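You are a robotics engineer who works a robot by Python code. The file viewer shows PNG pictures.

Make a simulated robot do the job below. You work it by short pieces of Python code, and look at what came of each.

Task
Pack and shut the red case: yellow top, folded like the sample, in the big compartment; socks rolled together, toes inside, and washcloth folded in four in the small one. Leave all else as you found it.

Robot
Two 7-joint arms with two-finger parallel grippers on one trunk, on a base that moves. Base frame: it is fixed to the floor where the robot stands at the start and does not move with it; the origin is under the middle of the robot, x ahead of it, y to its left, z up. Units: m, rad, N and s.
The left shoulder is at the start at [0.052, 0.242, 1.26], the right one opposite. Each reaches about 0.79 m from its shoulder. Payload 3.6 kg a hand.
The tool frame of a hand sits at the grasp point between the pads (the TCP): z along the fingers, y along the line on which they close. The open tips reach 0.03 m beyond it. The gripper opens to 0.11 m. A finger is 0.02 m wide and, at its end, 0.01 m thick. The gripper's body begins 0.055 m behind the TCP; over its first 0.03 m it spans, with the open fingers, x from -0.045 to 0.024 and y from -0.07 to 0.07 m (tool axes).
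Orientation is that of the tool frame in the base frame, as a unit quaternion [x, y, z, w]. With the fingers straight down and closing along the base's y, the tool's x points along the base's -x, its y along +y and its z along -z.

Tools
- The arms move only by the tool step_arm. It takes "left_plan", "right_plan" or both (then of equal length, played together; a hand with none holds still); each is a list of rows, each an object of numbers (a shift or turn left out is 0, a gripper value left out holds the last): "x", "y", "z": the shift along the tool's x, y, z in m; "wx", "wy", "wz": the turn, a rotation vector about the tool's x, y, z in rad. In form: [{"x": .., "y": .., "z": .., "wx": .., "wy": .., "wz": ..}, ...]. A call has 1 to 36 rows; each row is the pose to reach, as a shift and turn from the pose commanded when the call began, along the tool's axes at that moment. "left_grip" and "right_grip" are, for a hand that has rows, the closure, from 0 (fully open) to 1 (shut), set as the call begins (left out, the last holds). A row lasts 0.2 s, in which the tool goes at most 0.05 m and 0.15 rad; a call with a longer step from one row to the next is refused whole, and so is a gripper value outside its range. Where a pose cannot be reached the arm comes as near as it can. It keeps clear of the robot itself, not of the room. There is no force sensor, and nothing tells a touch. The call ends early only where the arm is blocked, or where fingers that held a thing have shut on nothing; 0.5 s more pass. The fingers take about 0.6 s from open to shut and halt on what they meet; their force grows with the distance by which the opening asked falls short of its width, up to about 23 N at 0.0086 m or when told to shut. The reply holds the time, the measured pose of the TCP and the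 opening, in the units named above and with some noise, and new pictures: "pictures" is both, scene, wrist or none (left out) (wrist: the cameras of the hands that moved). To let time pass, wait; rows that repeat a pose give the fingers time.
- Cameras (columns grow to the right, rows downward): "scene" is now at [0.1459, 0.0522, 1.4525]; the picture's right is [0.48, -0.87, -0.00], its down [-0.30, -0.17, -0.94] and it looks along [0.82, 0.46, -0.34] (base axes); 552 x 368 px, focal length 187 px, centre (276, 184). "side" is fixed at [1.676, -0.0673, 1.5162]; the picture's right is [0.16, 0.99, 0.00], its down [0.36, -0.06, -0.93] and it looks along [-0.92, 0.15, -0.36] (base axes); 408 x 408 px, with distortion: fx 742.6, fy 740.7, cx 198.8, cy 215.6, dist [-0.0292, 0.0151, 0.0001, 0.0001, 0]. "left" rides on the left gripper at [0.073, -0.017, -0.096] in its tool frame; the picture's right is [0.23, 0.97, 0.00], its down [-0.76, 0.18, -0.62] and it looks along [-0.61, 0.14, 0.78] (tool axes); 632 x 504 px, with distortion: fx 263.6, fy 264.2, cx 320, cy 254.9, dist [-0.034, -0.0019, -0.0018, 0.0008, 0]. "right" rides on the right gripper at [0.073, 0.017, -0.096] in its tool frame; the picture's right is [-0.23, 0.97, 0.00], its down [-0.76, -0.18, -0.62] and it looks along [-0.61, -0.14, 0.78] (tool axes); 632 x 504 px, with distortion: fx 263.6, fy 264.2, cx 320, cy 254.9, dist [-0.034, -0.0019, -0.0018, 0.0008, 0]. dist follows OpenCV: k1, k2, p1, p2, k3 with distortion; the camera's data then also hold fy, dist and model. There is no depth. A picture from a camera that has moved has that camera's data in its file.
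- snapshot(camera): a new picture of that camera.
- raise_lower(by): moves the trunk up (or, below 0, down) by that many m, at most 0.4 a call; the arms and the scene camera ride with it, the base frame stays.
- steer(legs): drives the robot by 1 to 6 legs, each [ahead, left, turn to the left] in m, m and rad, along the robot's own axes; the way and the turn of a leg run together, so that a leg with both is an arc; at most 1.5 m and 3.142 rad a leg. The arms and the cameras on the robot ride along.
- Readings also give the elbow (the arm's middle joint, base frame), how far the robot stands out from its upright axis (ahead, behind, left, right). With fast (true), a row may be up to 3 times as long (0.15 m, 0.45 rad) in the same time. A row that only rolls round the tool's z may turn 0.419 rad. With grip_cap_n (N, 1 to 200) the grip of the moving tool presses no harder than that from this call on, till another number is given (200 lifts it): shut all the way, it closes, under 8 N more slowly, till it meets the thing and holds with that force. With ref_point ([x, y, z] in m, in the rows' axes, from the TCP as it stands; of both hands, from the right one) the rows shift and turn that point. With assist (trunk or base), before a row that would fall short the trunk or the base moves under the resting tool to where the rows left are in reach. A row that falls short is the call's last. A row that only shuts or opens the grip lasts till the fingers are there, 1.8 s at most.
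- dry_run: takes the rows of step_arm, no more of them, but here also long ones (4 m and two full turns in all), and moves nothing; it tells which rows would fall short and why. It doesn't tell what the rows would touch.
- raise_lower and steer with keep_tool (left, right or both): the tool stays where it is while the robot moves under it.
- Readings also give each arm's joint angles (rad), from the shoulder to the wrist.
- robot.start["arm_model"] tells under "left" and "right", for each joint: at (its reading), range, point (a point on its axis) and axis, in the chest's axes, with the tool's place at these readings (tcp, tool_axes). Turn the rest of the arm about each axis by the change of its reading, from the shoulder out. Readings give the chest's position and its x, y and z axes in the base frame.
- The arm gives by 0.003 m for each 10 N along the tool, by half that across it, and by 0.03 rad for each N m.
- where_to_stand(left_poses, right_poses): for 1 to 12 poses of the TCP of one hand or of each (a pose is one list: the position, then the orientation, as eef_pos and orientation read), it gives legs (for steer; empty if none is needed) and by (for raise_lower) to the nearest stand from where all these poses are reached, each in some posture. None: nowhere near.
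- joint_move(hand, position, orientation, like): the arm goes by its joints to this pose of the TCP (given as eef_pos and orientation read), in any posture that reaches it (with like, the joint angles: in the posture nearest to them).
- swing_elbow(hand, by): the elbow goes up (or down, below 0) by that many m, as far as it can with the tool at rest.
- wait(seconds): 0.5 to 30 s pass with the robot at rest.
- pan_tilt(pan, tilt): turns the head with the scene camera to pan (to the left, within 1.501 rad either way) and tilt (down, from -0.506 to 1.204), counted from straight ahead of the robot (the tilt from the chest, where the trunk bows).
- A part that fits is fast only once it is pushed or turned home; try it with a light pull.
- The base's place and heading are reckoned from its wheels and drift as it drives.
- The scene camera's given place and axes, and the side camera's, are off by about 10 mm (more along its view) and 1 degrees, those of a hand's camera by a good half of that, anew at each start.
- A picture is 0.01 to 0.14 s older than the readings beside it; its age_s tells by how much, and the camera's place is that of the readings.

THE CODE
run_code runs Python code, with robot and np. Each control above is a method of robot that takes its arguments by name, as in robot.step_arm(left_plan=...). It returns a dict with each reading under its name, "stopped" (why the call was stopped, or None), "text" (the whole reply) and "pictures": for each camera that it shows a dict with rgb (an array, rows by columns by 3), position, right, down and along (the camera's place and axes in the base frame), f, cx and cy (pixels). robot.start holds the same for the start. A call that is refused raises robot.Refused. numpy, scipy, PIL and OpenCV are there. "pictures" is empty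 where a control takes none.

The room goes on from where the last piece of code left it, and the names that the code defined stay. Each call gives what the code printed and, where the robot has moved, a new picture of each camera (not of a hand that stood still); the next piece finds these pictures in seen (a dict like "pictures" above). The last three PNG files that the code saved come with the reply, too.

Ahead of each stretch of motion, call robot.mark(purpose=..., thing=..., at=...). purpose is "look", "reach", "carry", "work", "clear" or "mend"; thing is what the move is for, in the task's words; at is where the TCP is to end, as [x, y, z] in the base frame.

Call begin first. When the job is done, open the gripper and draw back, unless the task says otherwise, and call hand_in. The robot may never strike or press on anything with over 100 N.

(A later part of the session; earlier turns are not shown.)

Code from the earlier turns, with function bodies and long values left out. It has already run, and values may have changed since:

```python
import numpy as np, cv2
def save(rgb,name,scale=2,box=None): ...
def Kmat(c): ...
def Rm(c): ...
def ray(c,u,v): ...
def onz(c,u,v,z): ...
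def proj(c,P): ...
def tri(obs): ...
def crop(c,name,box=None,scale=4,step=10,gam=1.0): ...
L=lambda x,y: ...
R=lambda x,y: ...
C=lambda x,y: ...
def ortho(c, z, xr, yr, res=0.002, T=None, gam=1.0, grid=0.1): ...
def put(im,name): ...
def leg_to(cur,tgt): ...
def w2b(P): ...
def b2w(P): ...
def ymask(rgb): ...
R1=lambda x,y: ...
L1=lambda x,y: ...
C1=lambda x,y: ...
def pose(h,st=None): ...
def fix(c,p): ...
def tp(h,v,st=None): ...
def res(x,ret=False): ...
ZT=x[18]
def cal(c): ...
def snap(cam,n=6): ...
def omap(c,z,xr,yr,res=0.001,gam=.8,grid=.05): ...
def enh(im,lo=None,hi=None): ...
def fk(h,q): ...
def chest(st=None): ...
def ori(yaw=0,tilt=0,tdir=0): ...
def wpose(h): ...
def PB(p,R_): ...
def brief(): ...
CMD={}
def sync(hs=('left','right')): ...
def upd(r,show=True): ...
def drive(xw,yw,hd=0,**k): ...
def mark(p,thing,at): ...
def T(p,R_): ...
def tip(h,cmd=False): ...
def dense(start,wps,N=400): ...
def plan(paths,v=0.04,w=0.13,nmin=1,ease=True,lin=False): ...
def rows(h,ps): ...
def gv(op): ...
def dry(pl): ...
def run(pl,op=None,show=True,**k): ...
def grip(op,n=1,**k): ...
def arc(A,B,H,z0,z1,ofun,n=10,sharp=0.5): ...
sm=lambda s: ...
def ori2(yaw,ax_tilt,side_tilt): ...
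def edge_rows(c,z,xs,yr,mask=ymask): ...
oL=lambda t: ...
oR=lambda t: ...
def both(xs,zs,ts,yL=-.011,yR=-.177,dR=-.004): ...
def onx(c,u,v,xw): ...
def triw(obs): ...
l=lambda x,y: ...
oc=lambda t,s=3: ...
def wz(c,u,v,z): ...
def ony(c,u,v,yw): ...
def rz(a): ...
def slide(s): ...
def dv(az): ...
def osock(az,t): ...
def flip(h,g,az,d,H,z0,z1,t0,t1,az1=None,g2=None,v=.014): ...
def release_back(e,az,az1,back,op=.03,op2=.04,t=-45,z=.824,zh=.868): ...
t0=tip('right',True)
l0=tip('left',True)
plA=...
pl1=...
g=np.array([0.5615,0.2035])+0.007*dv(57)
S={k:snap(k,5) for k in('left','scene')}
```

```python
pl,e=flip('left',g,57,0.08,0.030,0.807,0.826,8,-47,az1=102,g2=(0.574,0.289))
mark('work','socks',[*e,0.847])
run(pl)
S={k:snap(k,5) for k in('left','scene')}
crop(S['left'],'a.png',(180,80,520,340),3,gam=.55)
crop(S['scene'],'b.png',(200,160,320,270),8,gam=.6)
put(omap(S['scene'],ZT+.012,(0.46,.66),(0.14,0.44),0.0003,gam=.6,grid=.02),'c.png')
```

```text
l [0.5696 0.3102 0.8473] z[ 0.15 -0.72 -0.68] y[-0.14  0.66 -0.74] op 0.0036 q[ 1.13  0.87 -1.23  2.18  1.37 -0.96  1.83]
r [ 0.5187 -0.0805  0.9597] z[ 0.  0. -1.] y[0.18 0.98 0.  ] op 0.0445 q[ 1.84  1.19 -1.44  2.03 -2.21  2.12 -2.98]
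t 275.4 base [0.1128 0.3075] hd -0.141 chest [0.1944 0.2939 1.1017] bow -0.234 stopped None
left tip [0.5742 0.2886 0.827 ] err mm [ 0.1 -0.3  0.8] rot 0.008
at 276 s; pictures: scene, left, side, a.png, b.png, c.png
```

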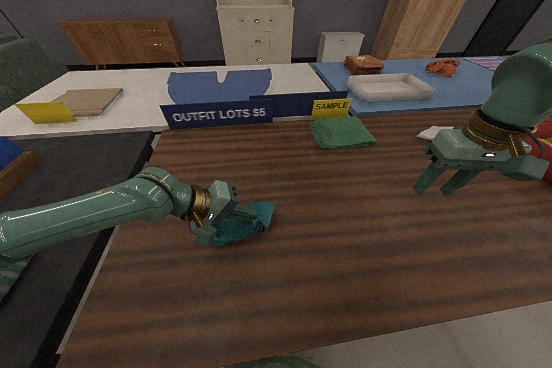

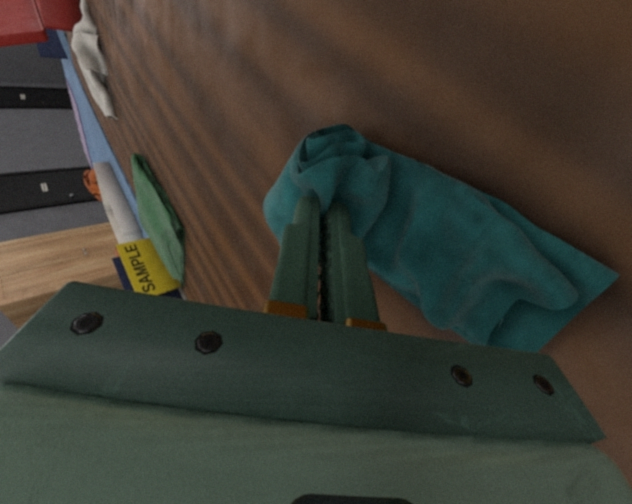

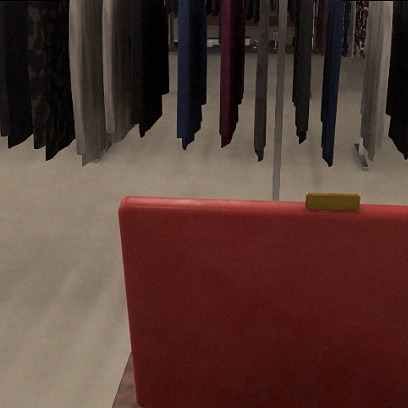

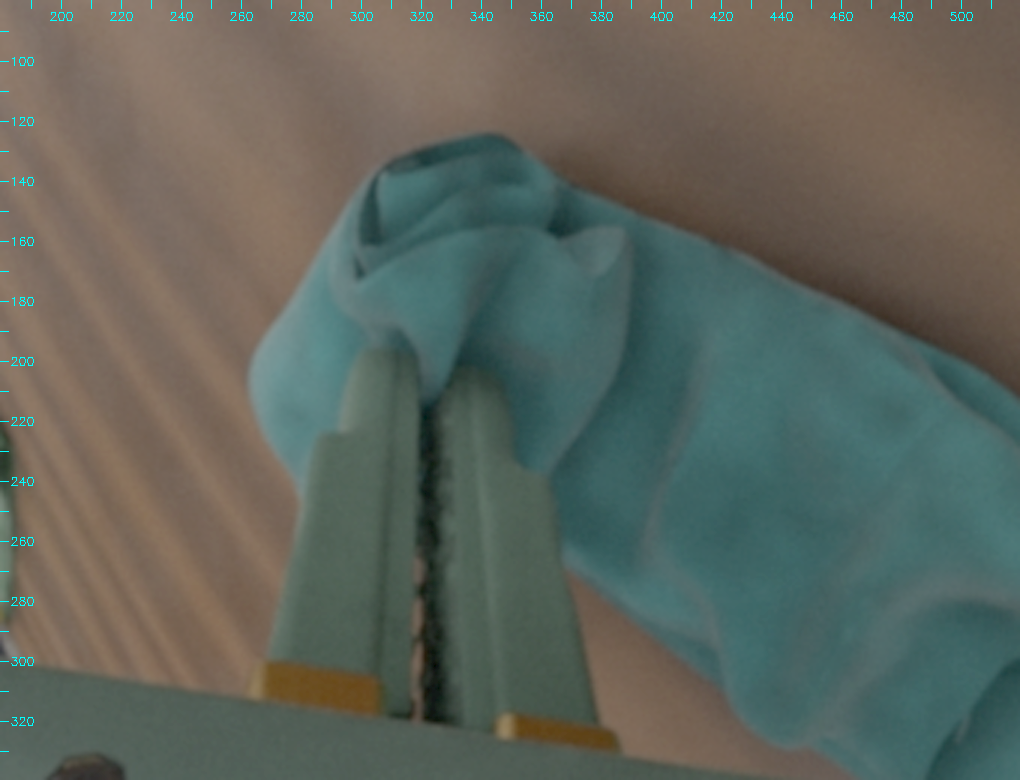

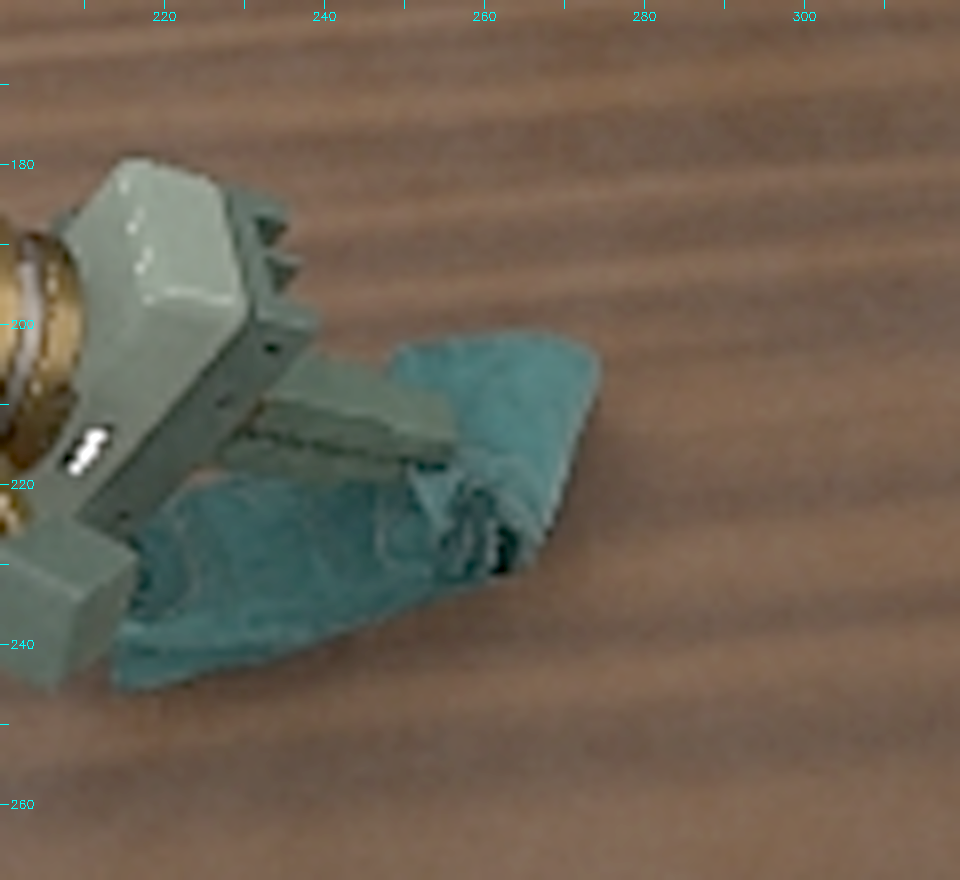

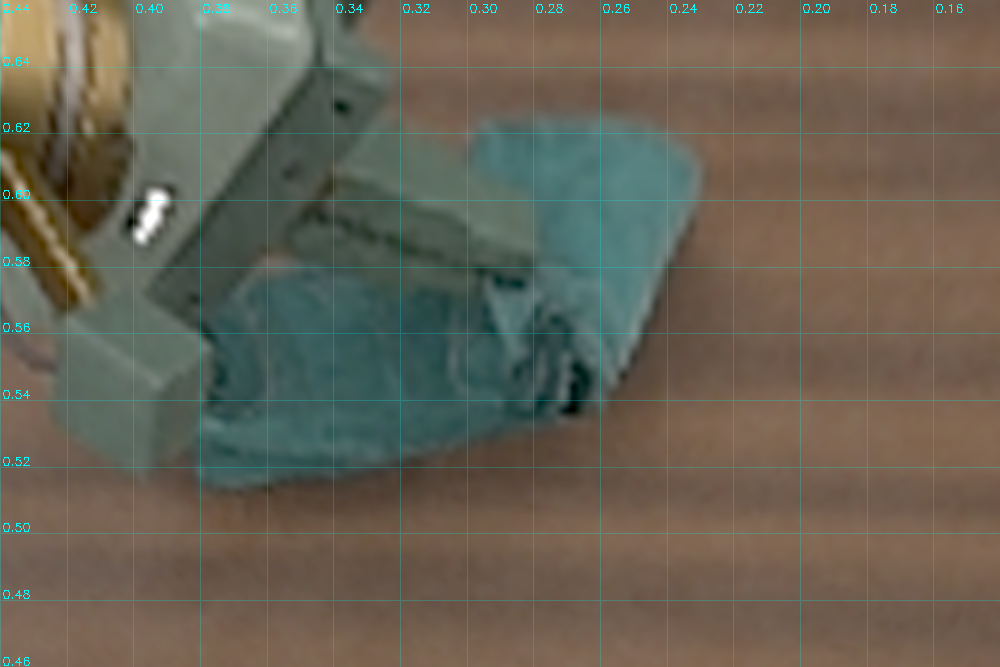

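```python
def release_back2(h,e,az,az1,back,op=.028,op2=.04,t=-47,z=.826,zh=.875,t1=8):
    mark('reach','socks',[*back,zh+.03])
    run(plan({h:[T([*(e+.003*dv(az)),z+.005],osock(az,t))]}),{h:op},show=False)
    pl=plan({h:[T([*(e+.014*dv(az)),z+.02],osock(az,t+5)),T([*(e+.01*dv(az)),zh+.004],osock((az+az1)/2,t/2)),T([*back,zh],osock(az1,t1))]},v=.025)
    run(pl,{h:op2})
    S={k:snap(k,6) for k in(h,'scene')}
    crop(S[h],'a.png',(220,60,520,280),4,gam=.55)
    put(omap(S[h],ZT+.02,(0.48,.66),(0.18,0.44),0.00024,gam=.55,grid=.02),'b.png')
    put(omap(S['scene'],ZT+.02,(0.48,.66),(0.18,0.44),0.0003,gam=.6,grid=.02),'c.png')
    return S
S=release_back2('left',e,102,88,np.array([0.574,0.257]))
```

```text
l [0.5739 0.2528 0.906 ] z[ 0.01  0.14 -0.99] y[0.03 0.99 0.14] op 0.0405 q[ 1.87  0.18 -1.66  1.67  2.28 -1.99  2.25]
r [ 0.5187 -0.0807  0.9596] z[ 0.  0. -1.] y[0.18 0.98 0.  ] op 0.0445 q[ 1.84  1.19 -1.44  2.03 -2.21  2.11 -2.98]
t 278.8 base [0.1127 0.3076] hd -0.141 chest [0.1936 0.2937 1.1035] bow -0.233 stopped None
left tip [0.5741 0.2569 0.8763] err mm [ 0.  -0.1  1.3] rot 0.003
at 279 s; pictures: scene, left, side, a.png, b.png, c.png
```

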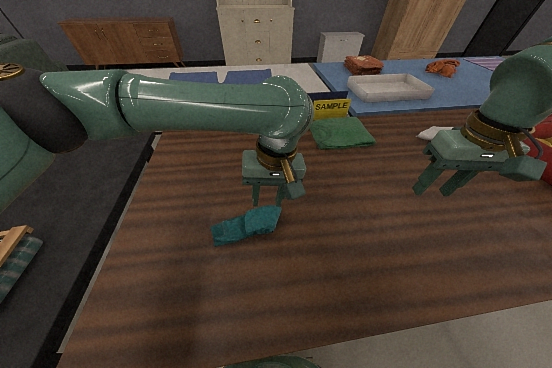

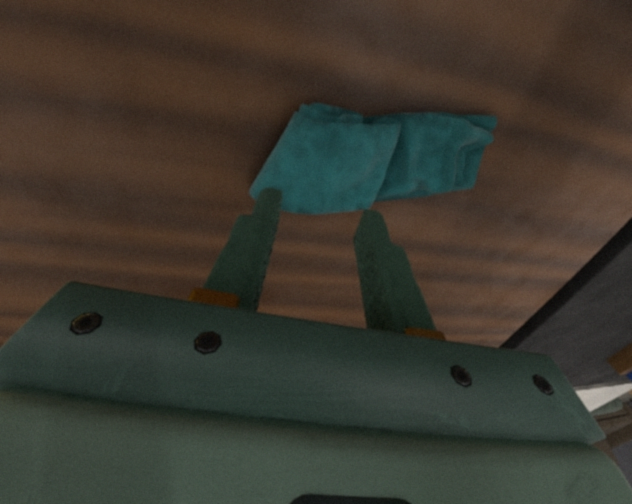

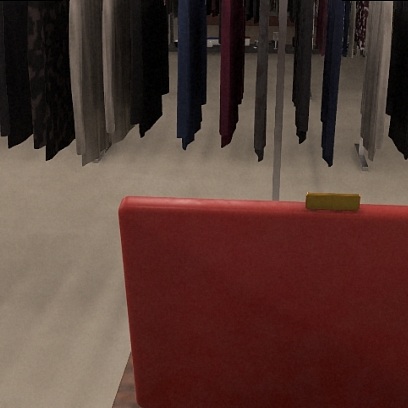

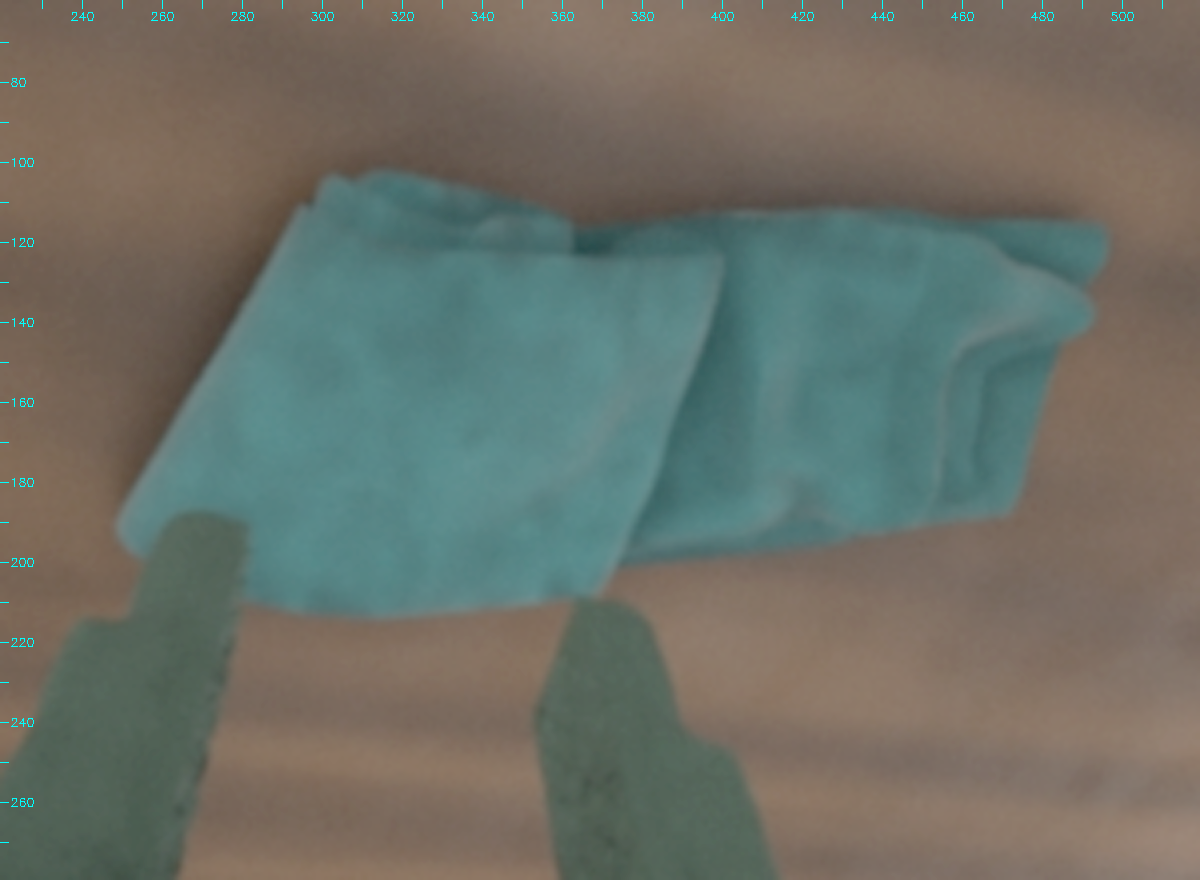

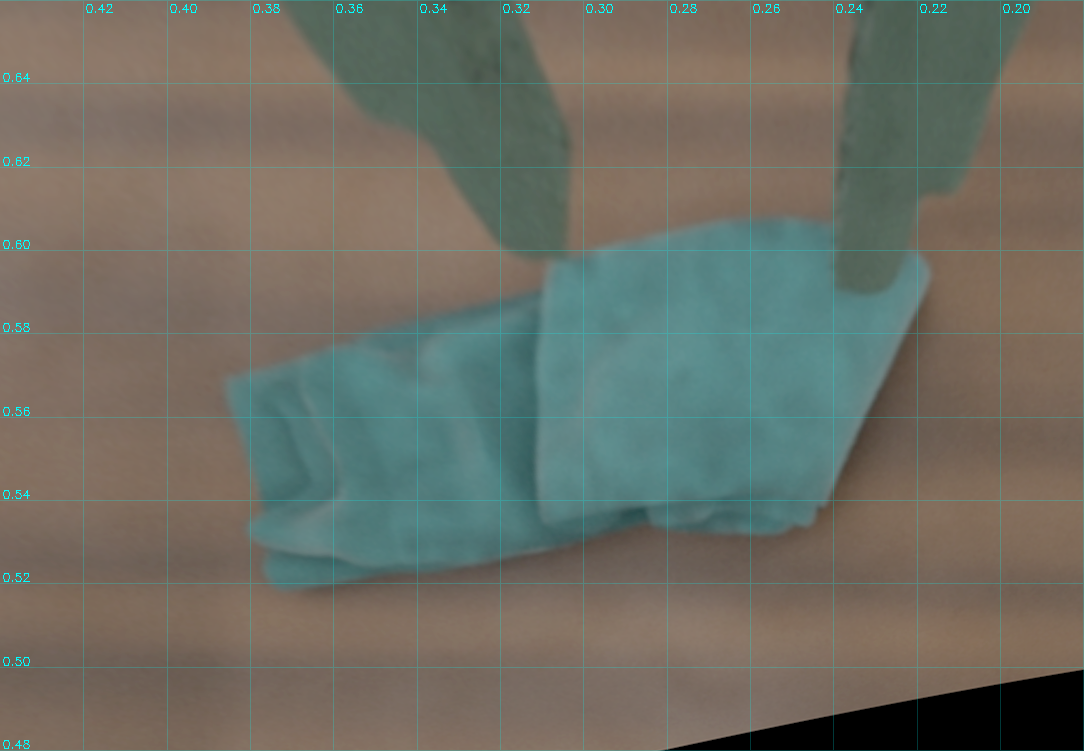

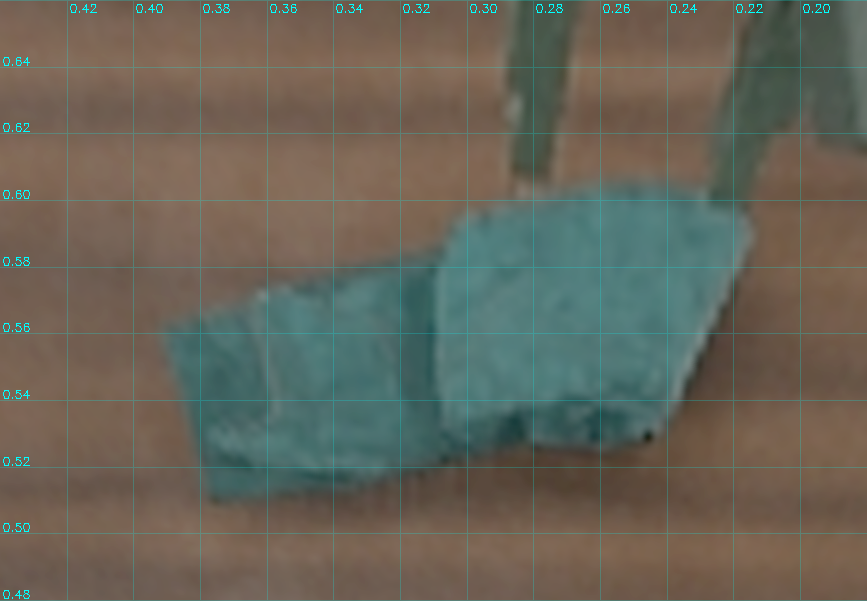

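```python
gc=np.array([0.550,0.352])
mark('mend','socks',[*gc,0.83])
pl=plan({'left':[T([0.556,0.335,0.865],osock(98,2)),T([*gc,0.83],osock(101,0)),T([*gc,0.7995],osock(101,0))]},v=.03)
run(pl,{'left':0.032})
grip({'left':0.0})
c=snap('left',4); crop(c,'a.png',(200,80,500,300),4,gam=.55)
pl=plan({'left':[T([0.55,0.33,0.86],osock(100,0)),T([0.55,0.24,0.97],osock(95,0)),T([0.555,0.12,1.085],osock(85,0))]},v=.04)
dry(pl)
```

```text
l [0.5502 0.3517 0.8324] z[ 0.01  0.   -1.  ] y[-0.19  0.98  0.  ] op 0.0315 q[ 1.67  0.58 -1.68  2.06  1.93 -1.77  2.37]
r [ 0.5185 -0.0808  0.9597] z[ 0.  0. -1.] y[0.18 0.98 0.  ] op 0.0445 q[ 1.84  1.19 -1.44  2.03 -2.21  2.12 -2.98]
t 280.7 base [0.1127 0.3076] hd -0.141 chest [0.194  0.294  1.1028] bow -0.233 stopped None
left tip [0.5503 0.3518 0.8024] err mm [ 0.2 -0.3  2.9] rot 0.006
l [0.5503 0.3514 0.8326] z[ 0.01 -0.   -1.  ] y[-0.19  0.98 -0.  ] op 0.0073 q[ 1.67  0.58 -1.67  2.06  1.93 -1.77  2.37]
r [ 0.5182 -0.0807  0.9599] z[ 0.  0. -1.] y[0.18 0.98 0.  ] op 0.0445 q[ 1.84  1.19 -1.44  2.03 -2.21  2.12 -2.98]
t 285.9 base [0.1127 0.3076] hd -0.141 chest [0.1939 0.2939 1.1027] bow -0.233 stopped None
left tip [0.5505 0.3513 0.8026] err mm [ 0.3 -0.6  3.1] rot 0.008
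DRY 11 every row is in reach
at 286 s; pictures: scene, left, side, a.png
```

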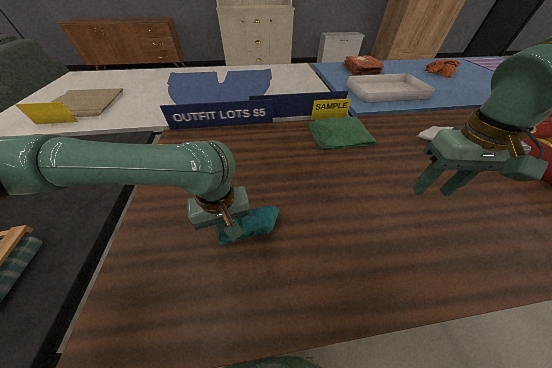

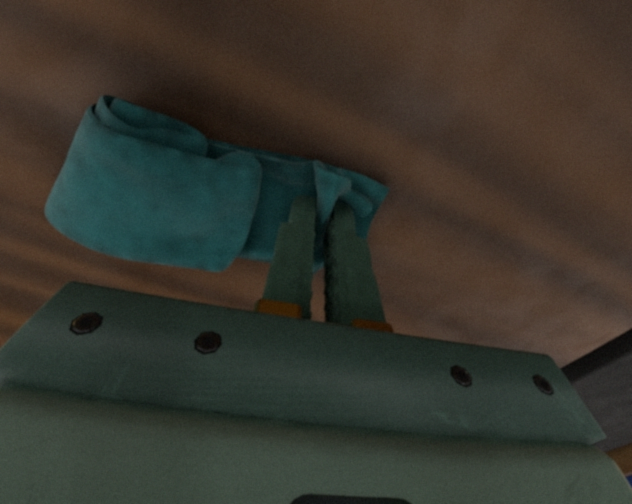

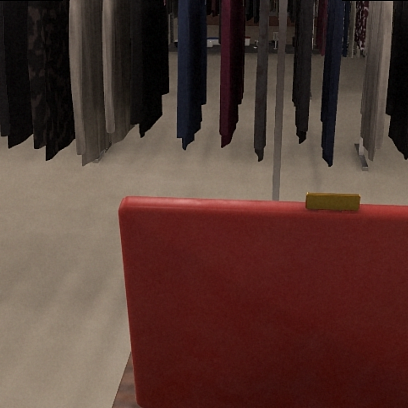

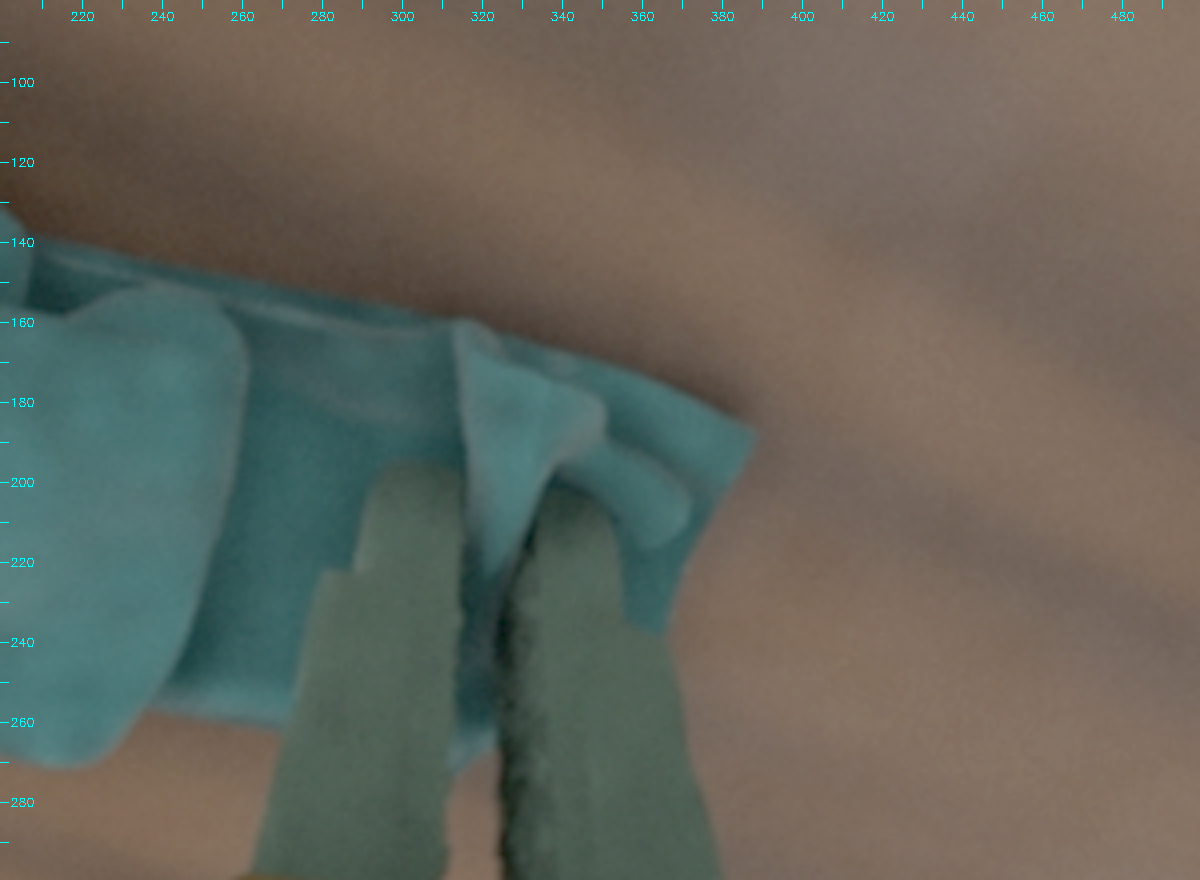

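```python
mark('mend','socks',[0.555,0.12,1.115])
plU=plan({'left':[T([0.55,0.33,0.86],osock(100,0)),T([0.55,0.24,0.97],osock(95,0)),T([0.555,0.12,1.085],osock(85,0))]},v=.03)
run({'left':plU['left'][:4]})
S={k:snap(k,4) for k in('left','scene')}
crop(S['left'],'a.png',(160,20,460,280),4,gam=.55)
crop(S['scene'],'b.png',(190,150,320,270),8,gam=.6)
```

```text
l [0.5504 0.3104 0.9214] z[ 0. -0. -1.] y[-0.15  0.99 -0.  ] op 0.0071 q[ 1.88  0.45 -1.61  2.    2.22 -1.86  2.42]
r [ 0.5188 -0.0807  0.9596] z[ 0.  0. -1.] y[0.18 0.98 0.  ] op 0.0445 q[ 1.84  1.19 -1.44  2.03 -2.21  2.12 -2.98]
t 287.3 base [0.1127 0.3076] hd -0.141 chest [0.1943 0.2941 1.1031] bow -0.233 stopped None
left tip [0.5504 0.3103 0.8914] err mm [ 0.4 -0.6  0.8] rot 0.004
at 289 s; pictures: scene, left, side, a.png, b.png
```

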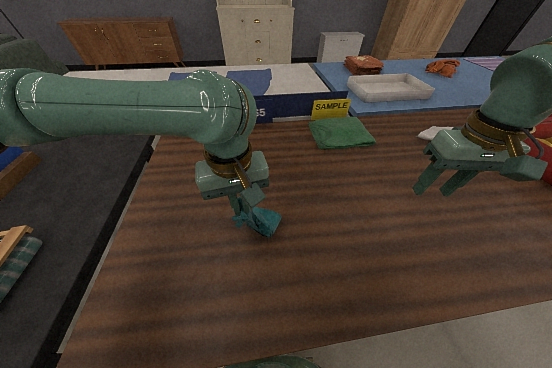

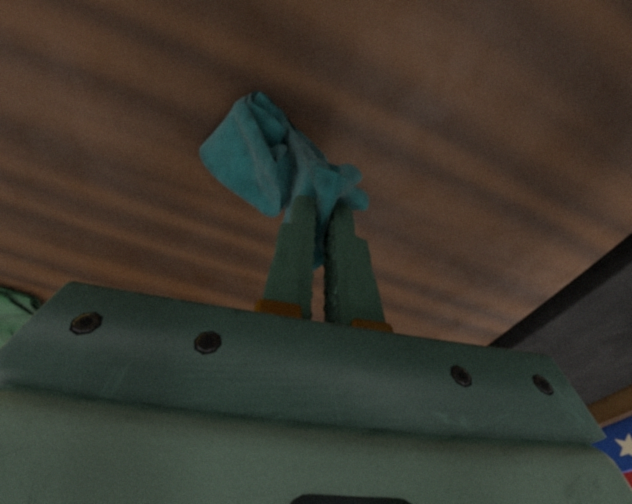

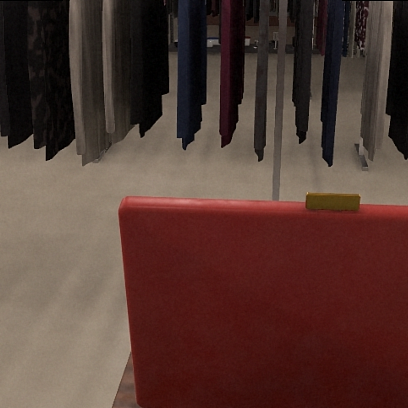

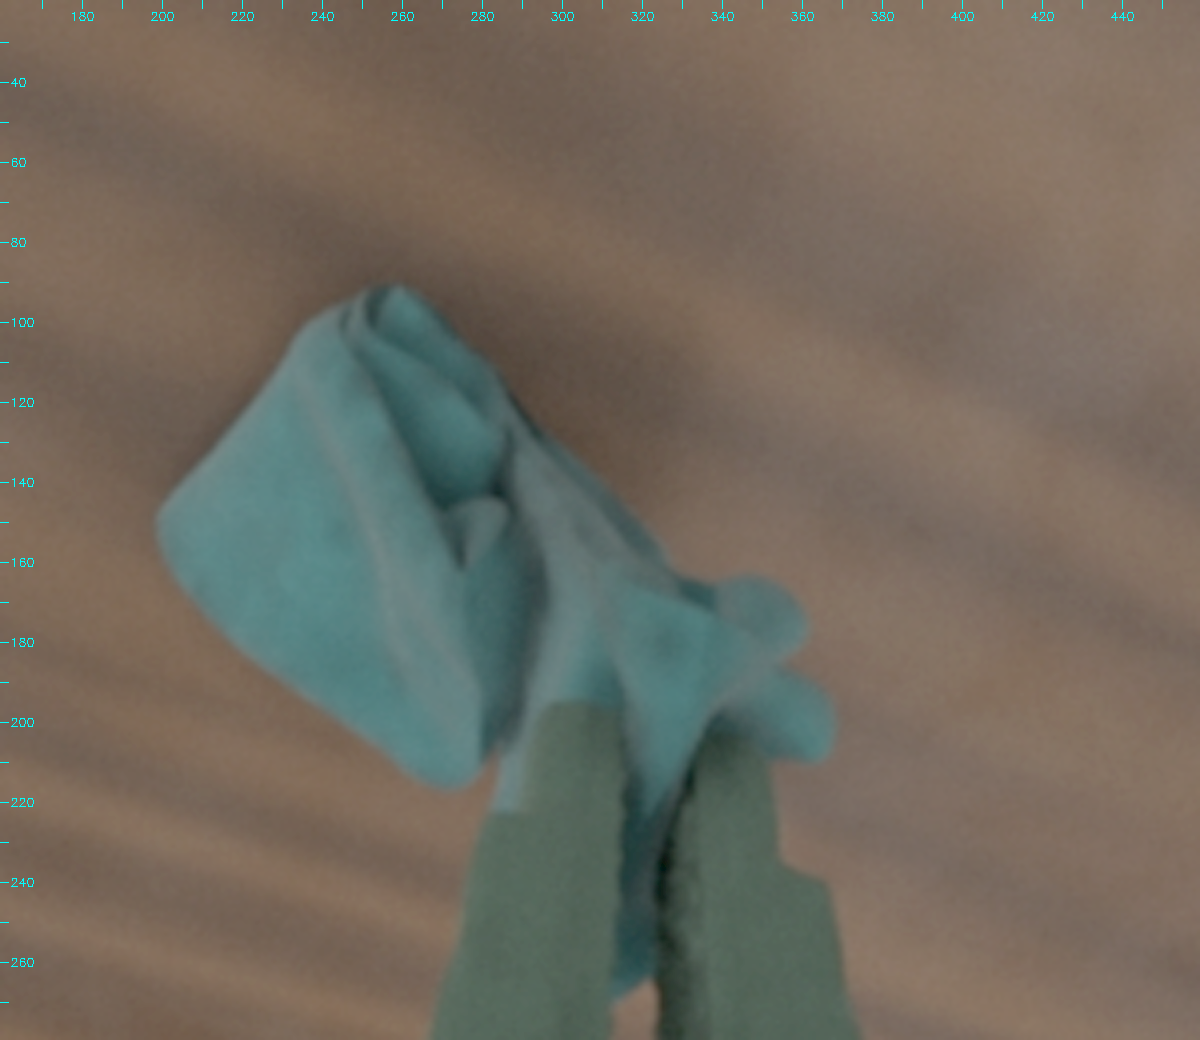

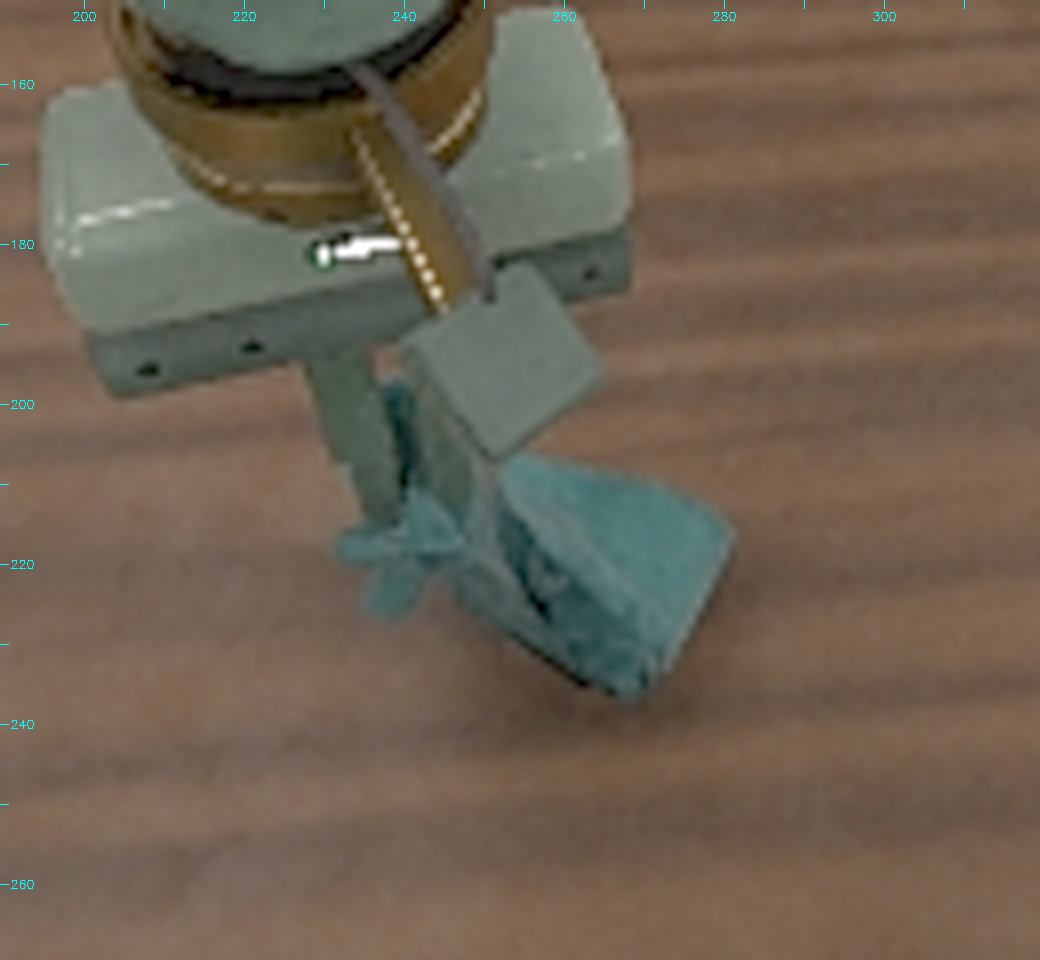

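```python
run(plan({'left':[T([0.55,0.24,0.97],osock(95,0)),T([0.555,0.12,1.085],osock(85,0))]},v=.03))
S={k:snap(k,4) for k in('left','scene','right')}
crop(S['left'],'a.png',(200,20,460,280),4,gam=.55)
crop(S['scene'],'b.png',(260,60,390,250),6,gam=.6)
```

```text
l [0.5544 0.1201 1.1164] z[ 0.  0. -1.] y[0.08 1.   0.  ] op 0.0069 q[ 2.28 -0.24 -1.49  1.01  2.78 -2.23  2.15]
r [ 0.5188 -0.0809  0.9595] z[ 0.  0. -1.] y[0.18 0.98 0.  ] op 0.0445 q[ 1.84  1.19 -1.44  2.03 -2.21  2.12 -2.98]
t 296.0 base [0.1127 0.3076] hd -0.141 chest [0.1942 0.2937 1.1029] bow -0.233 stopped None
left tip [0.5544 0.1201 1.0864] err mm [-0.6  0.1  1.4] rot 0.004
at 298 s; pictures: scene, left, side, a.png, b.png
```

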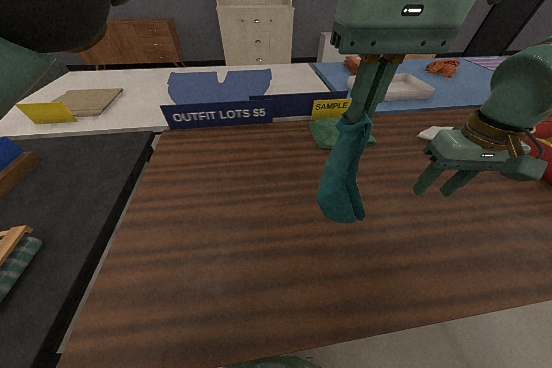

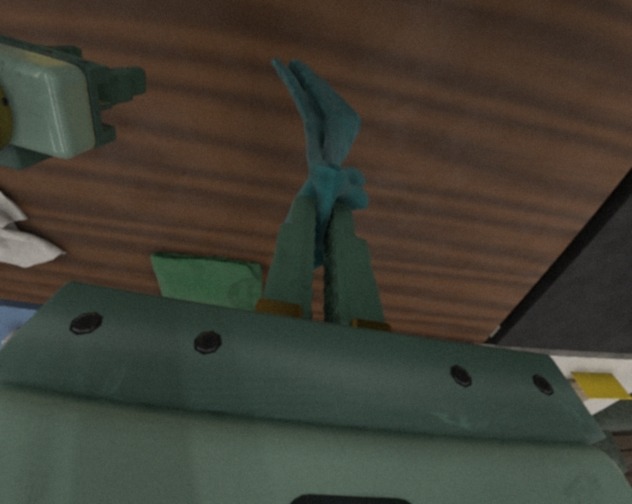

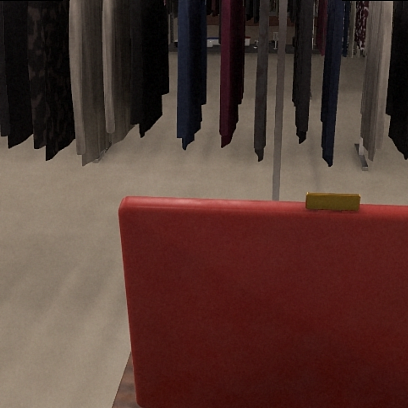

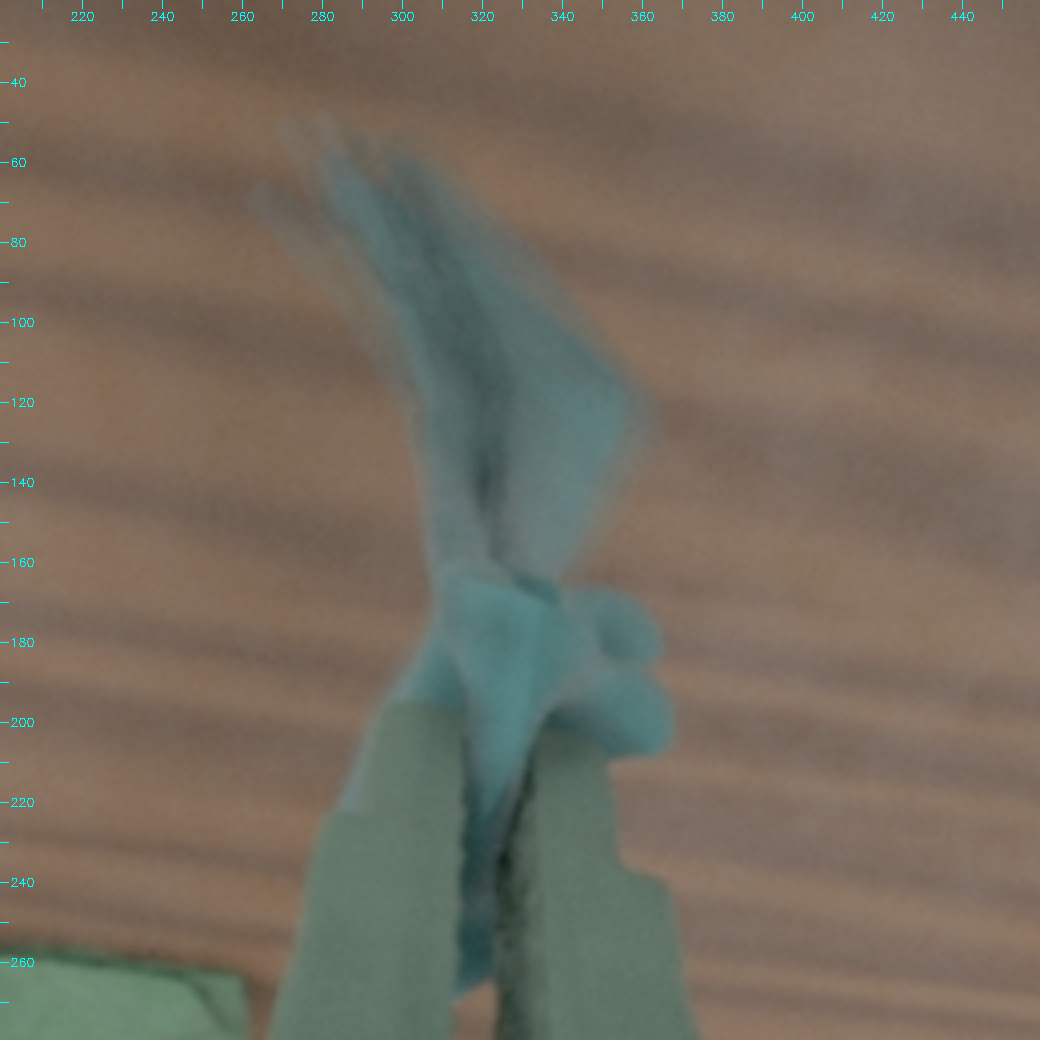

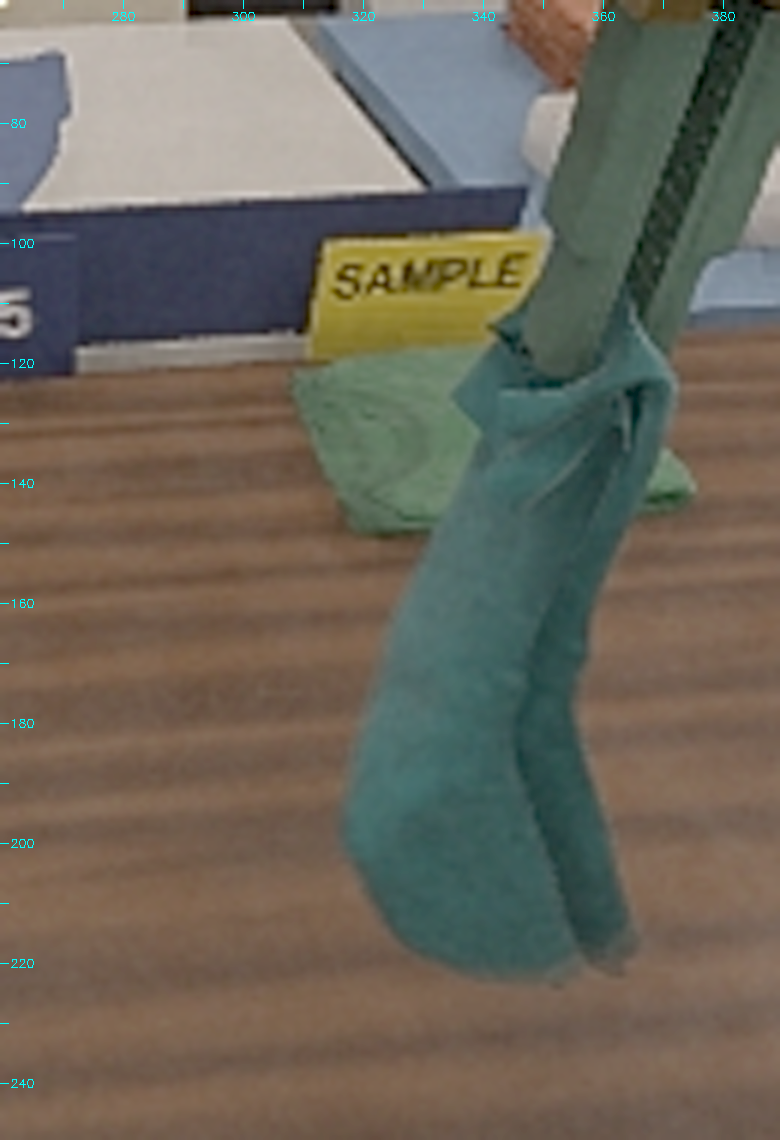

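```python
mark('mend','socks',[0.55,0.375,0.836])
pl=plan({'left':[T([0.555,0.165,1.045],osock(88,0)),T([0.555,0.27,0.925],osock(95,0)),T([0.551,0.36,0.83],osock(100,0)),T([0.55,0.375,0.807],osock(101,0))]},v=.022)
run(pl)
S={k:snap(k,4) for k in('left','scene')}
crop(S['left'],'a.png',(20,20,460,280),3,gam=.55)
put(omap(S['scene'],ZT+.006,(0.42,.66),(0.06,0.44),0.00035,gam=.6,grid=.02),'c.png')
```

```text
l [0.5505 0.3751 0.8374] z[ 0. -0. -1.] y[-0.19  0.98 -0.  ] op 0.0069 q[ 1.68  0.66 -1.67  2.11  1.94 -1.77  2.34]
r [ 0.5186 -0.0808  0.9597] z[ 0.  0. -1.] y[0.18 0.98 0.  ] op 0.0445 q[ 1.84  1.19 -1.44  2.03 -2.21  2.12 -2.98]
t 302.1 base [0.1127 0.3076] hd -0.141 chest [0.1944 0.2937 1.102 ] bow -0.234 stopped None
left tip [0.5506 0.3749 0.8074] err mm [0.5 0.1 0.4] rot 0.004
at 302 s; pictures: scene, left, side, a.png, c.png
```

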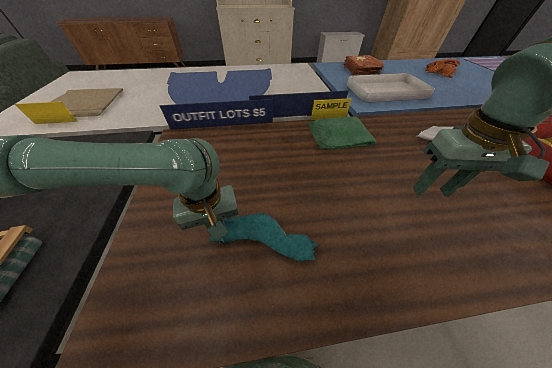

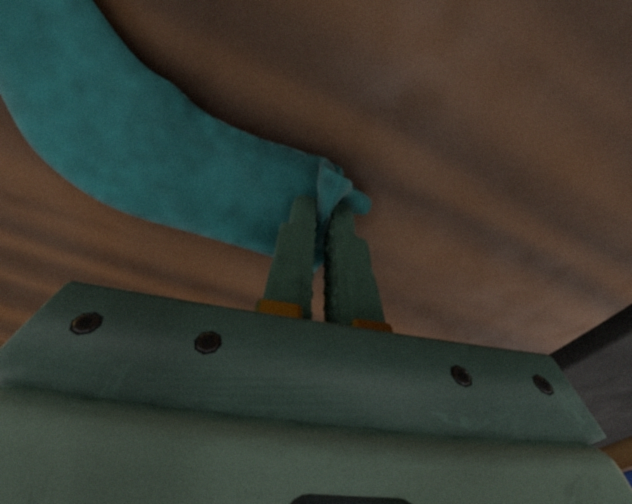

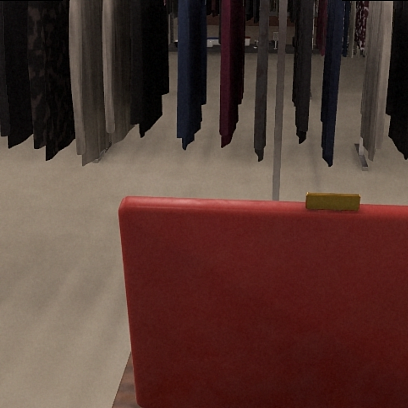

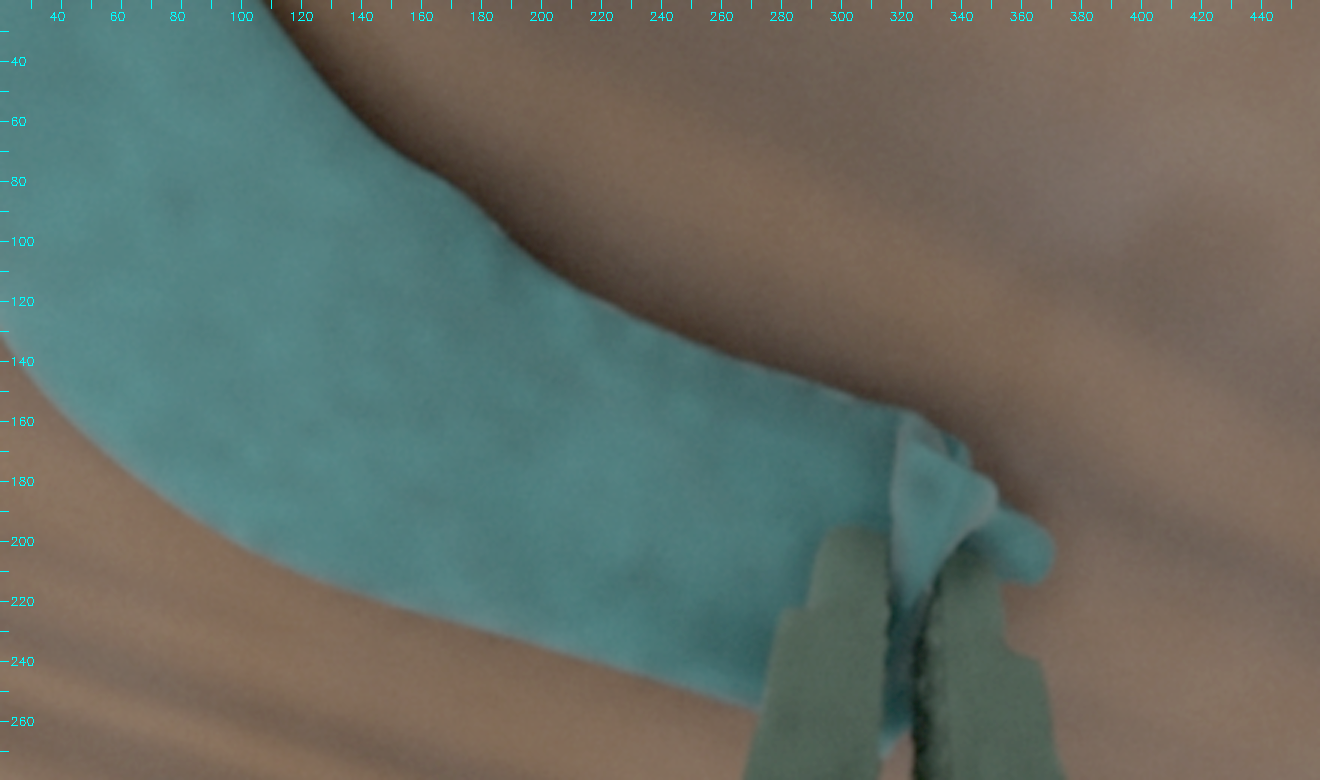

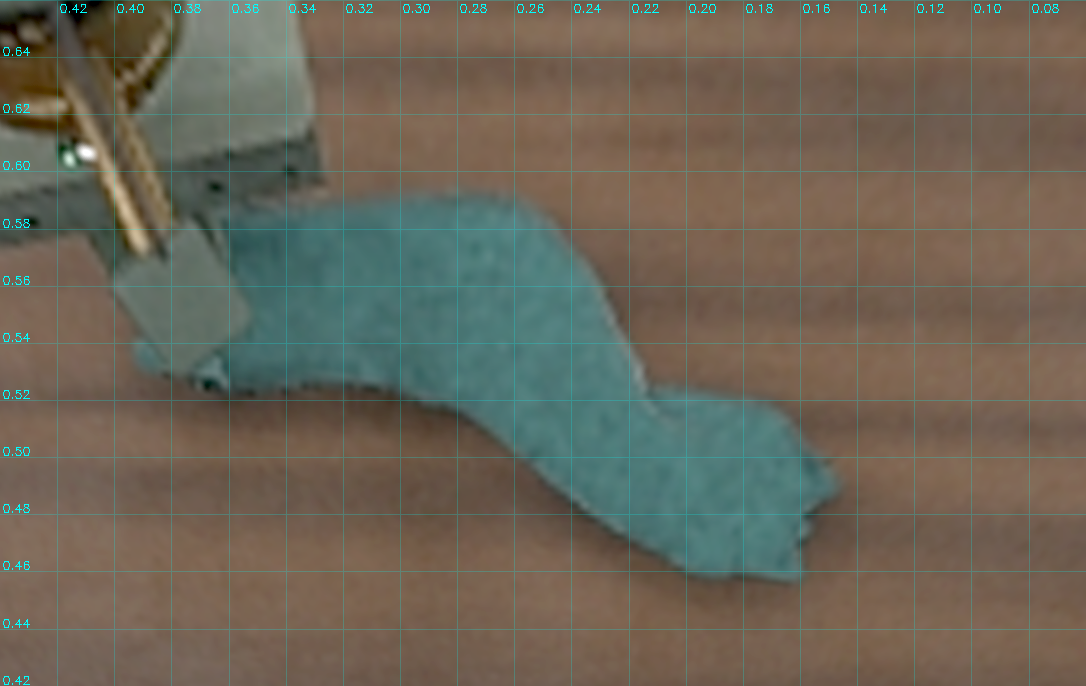

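```python
mark('reach','socks',[0.479,0.17,0.89])
run(plan({'left':[T([0.55,0.376,0.809],osock(101,0))]}),{'left':0.036},show=False)
pl=plan({'left':[T([0.55,0.376,0.835],osock(101,0)),T([0.535,0.33,0.87],osock(95,1)),T([0.479,0.172,0.858],osock(75,4))]},v=.035)
run(pl)
S={k:snap(k,6) for k in('left','scene')}
crop(S['left'],'a.png',(220,20,560,260),3,gam=.55)
put(omap(S['left'],ZT+.005,(0.42,.62),(0.12,0.42),0.00026,gam=.55,grid=.02),'b.png')
put(omap(S['scene'],ZT+.006,(0.42,.66),(0.1,0.44),0.00035,gam=.6,grid=.02),'c.png')
```

```text
l [0.4785 0.17   0.8883] z[ 0.02  0.07 -1.  ] y[0.26 0.96 0.07] op 0.0359 q[ 1.8  -0.07 -1.63  1.71  2.18 -1.92  2.28]
r [ 0.5188 -0.0808  0.9594] z[ 0.  0. -1.] y[0.18 0.98 0.  ] op 0.0445 q[ 1.84  1.19 -1.44  2.03 -2.21  2.12 -2.98]
t 305.2 base [0.1127 0.3076] hd -0.141 chest [0.1941 0.2939 1.1031] bow -0.233 stopped None
left tip [0.4792 0.172  0.8584] err mm [0.  0.  0.4] rot 0.005
at 305 s; pictures: scene, left, side, a.png, b.png, c.png
```

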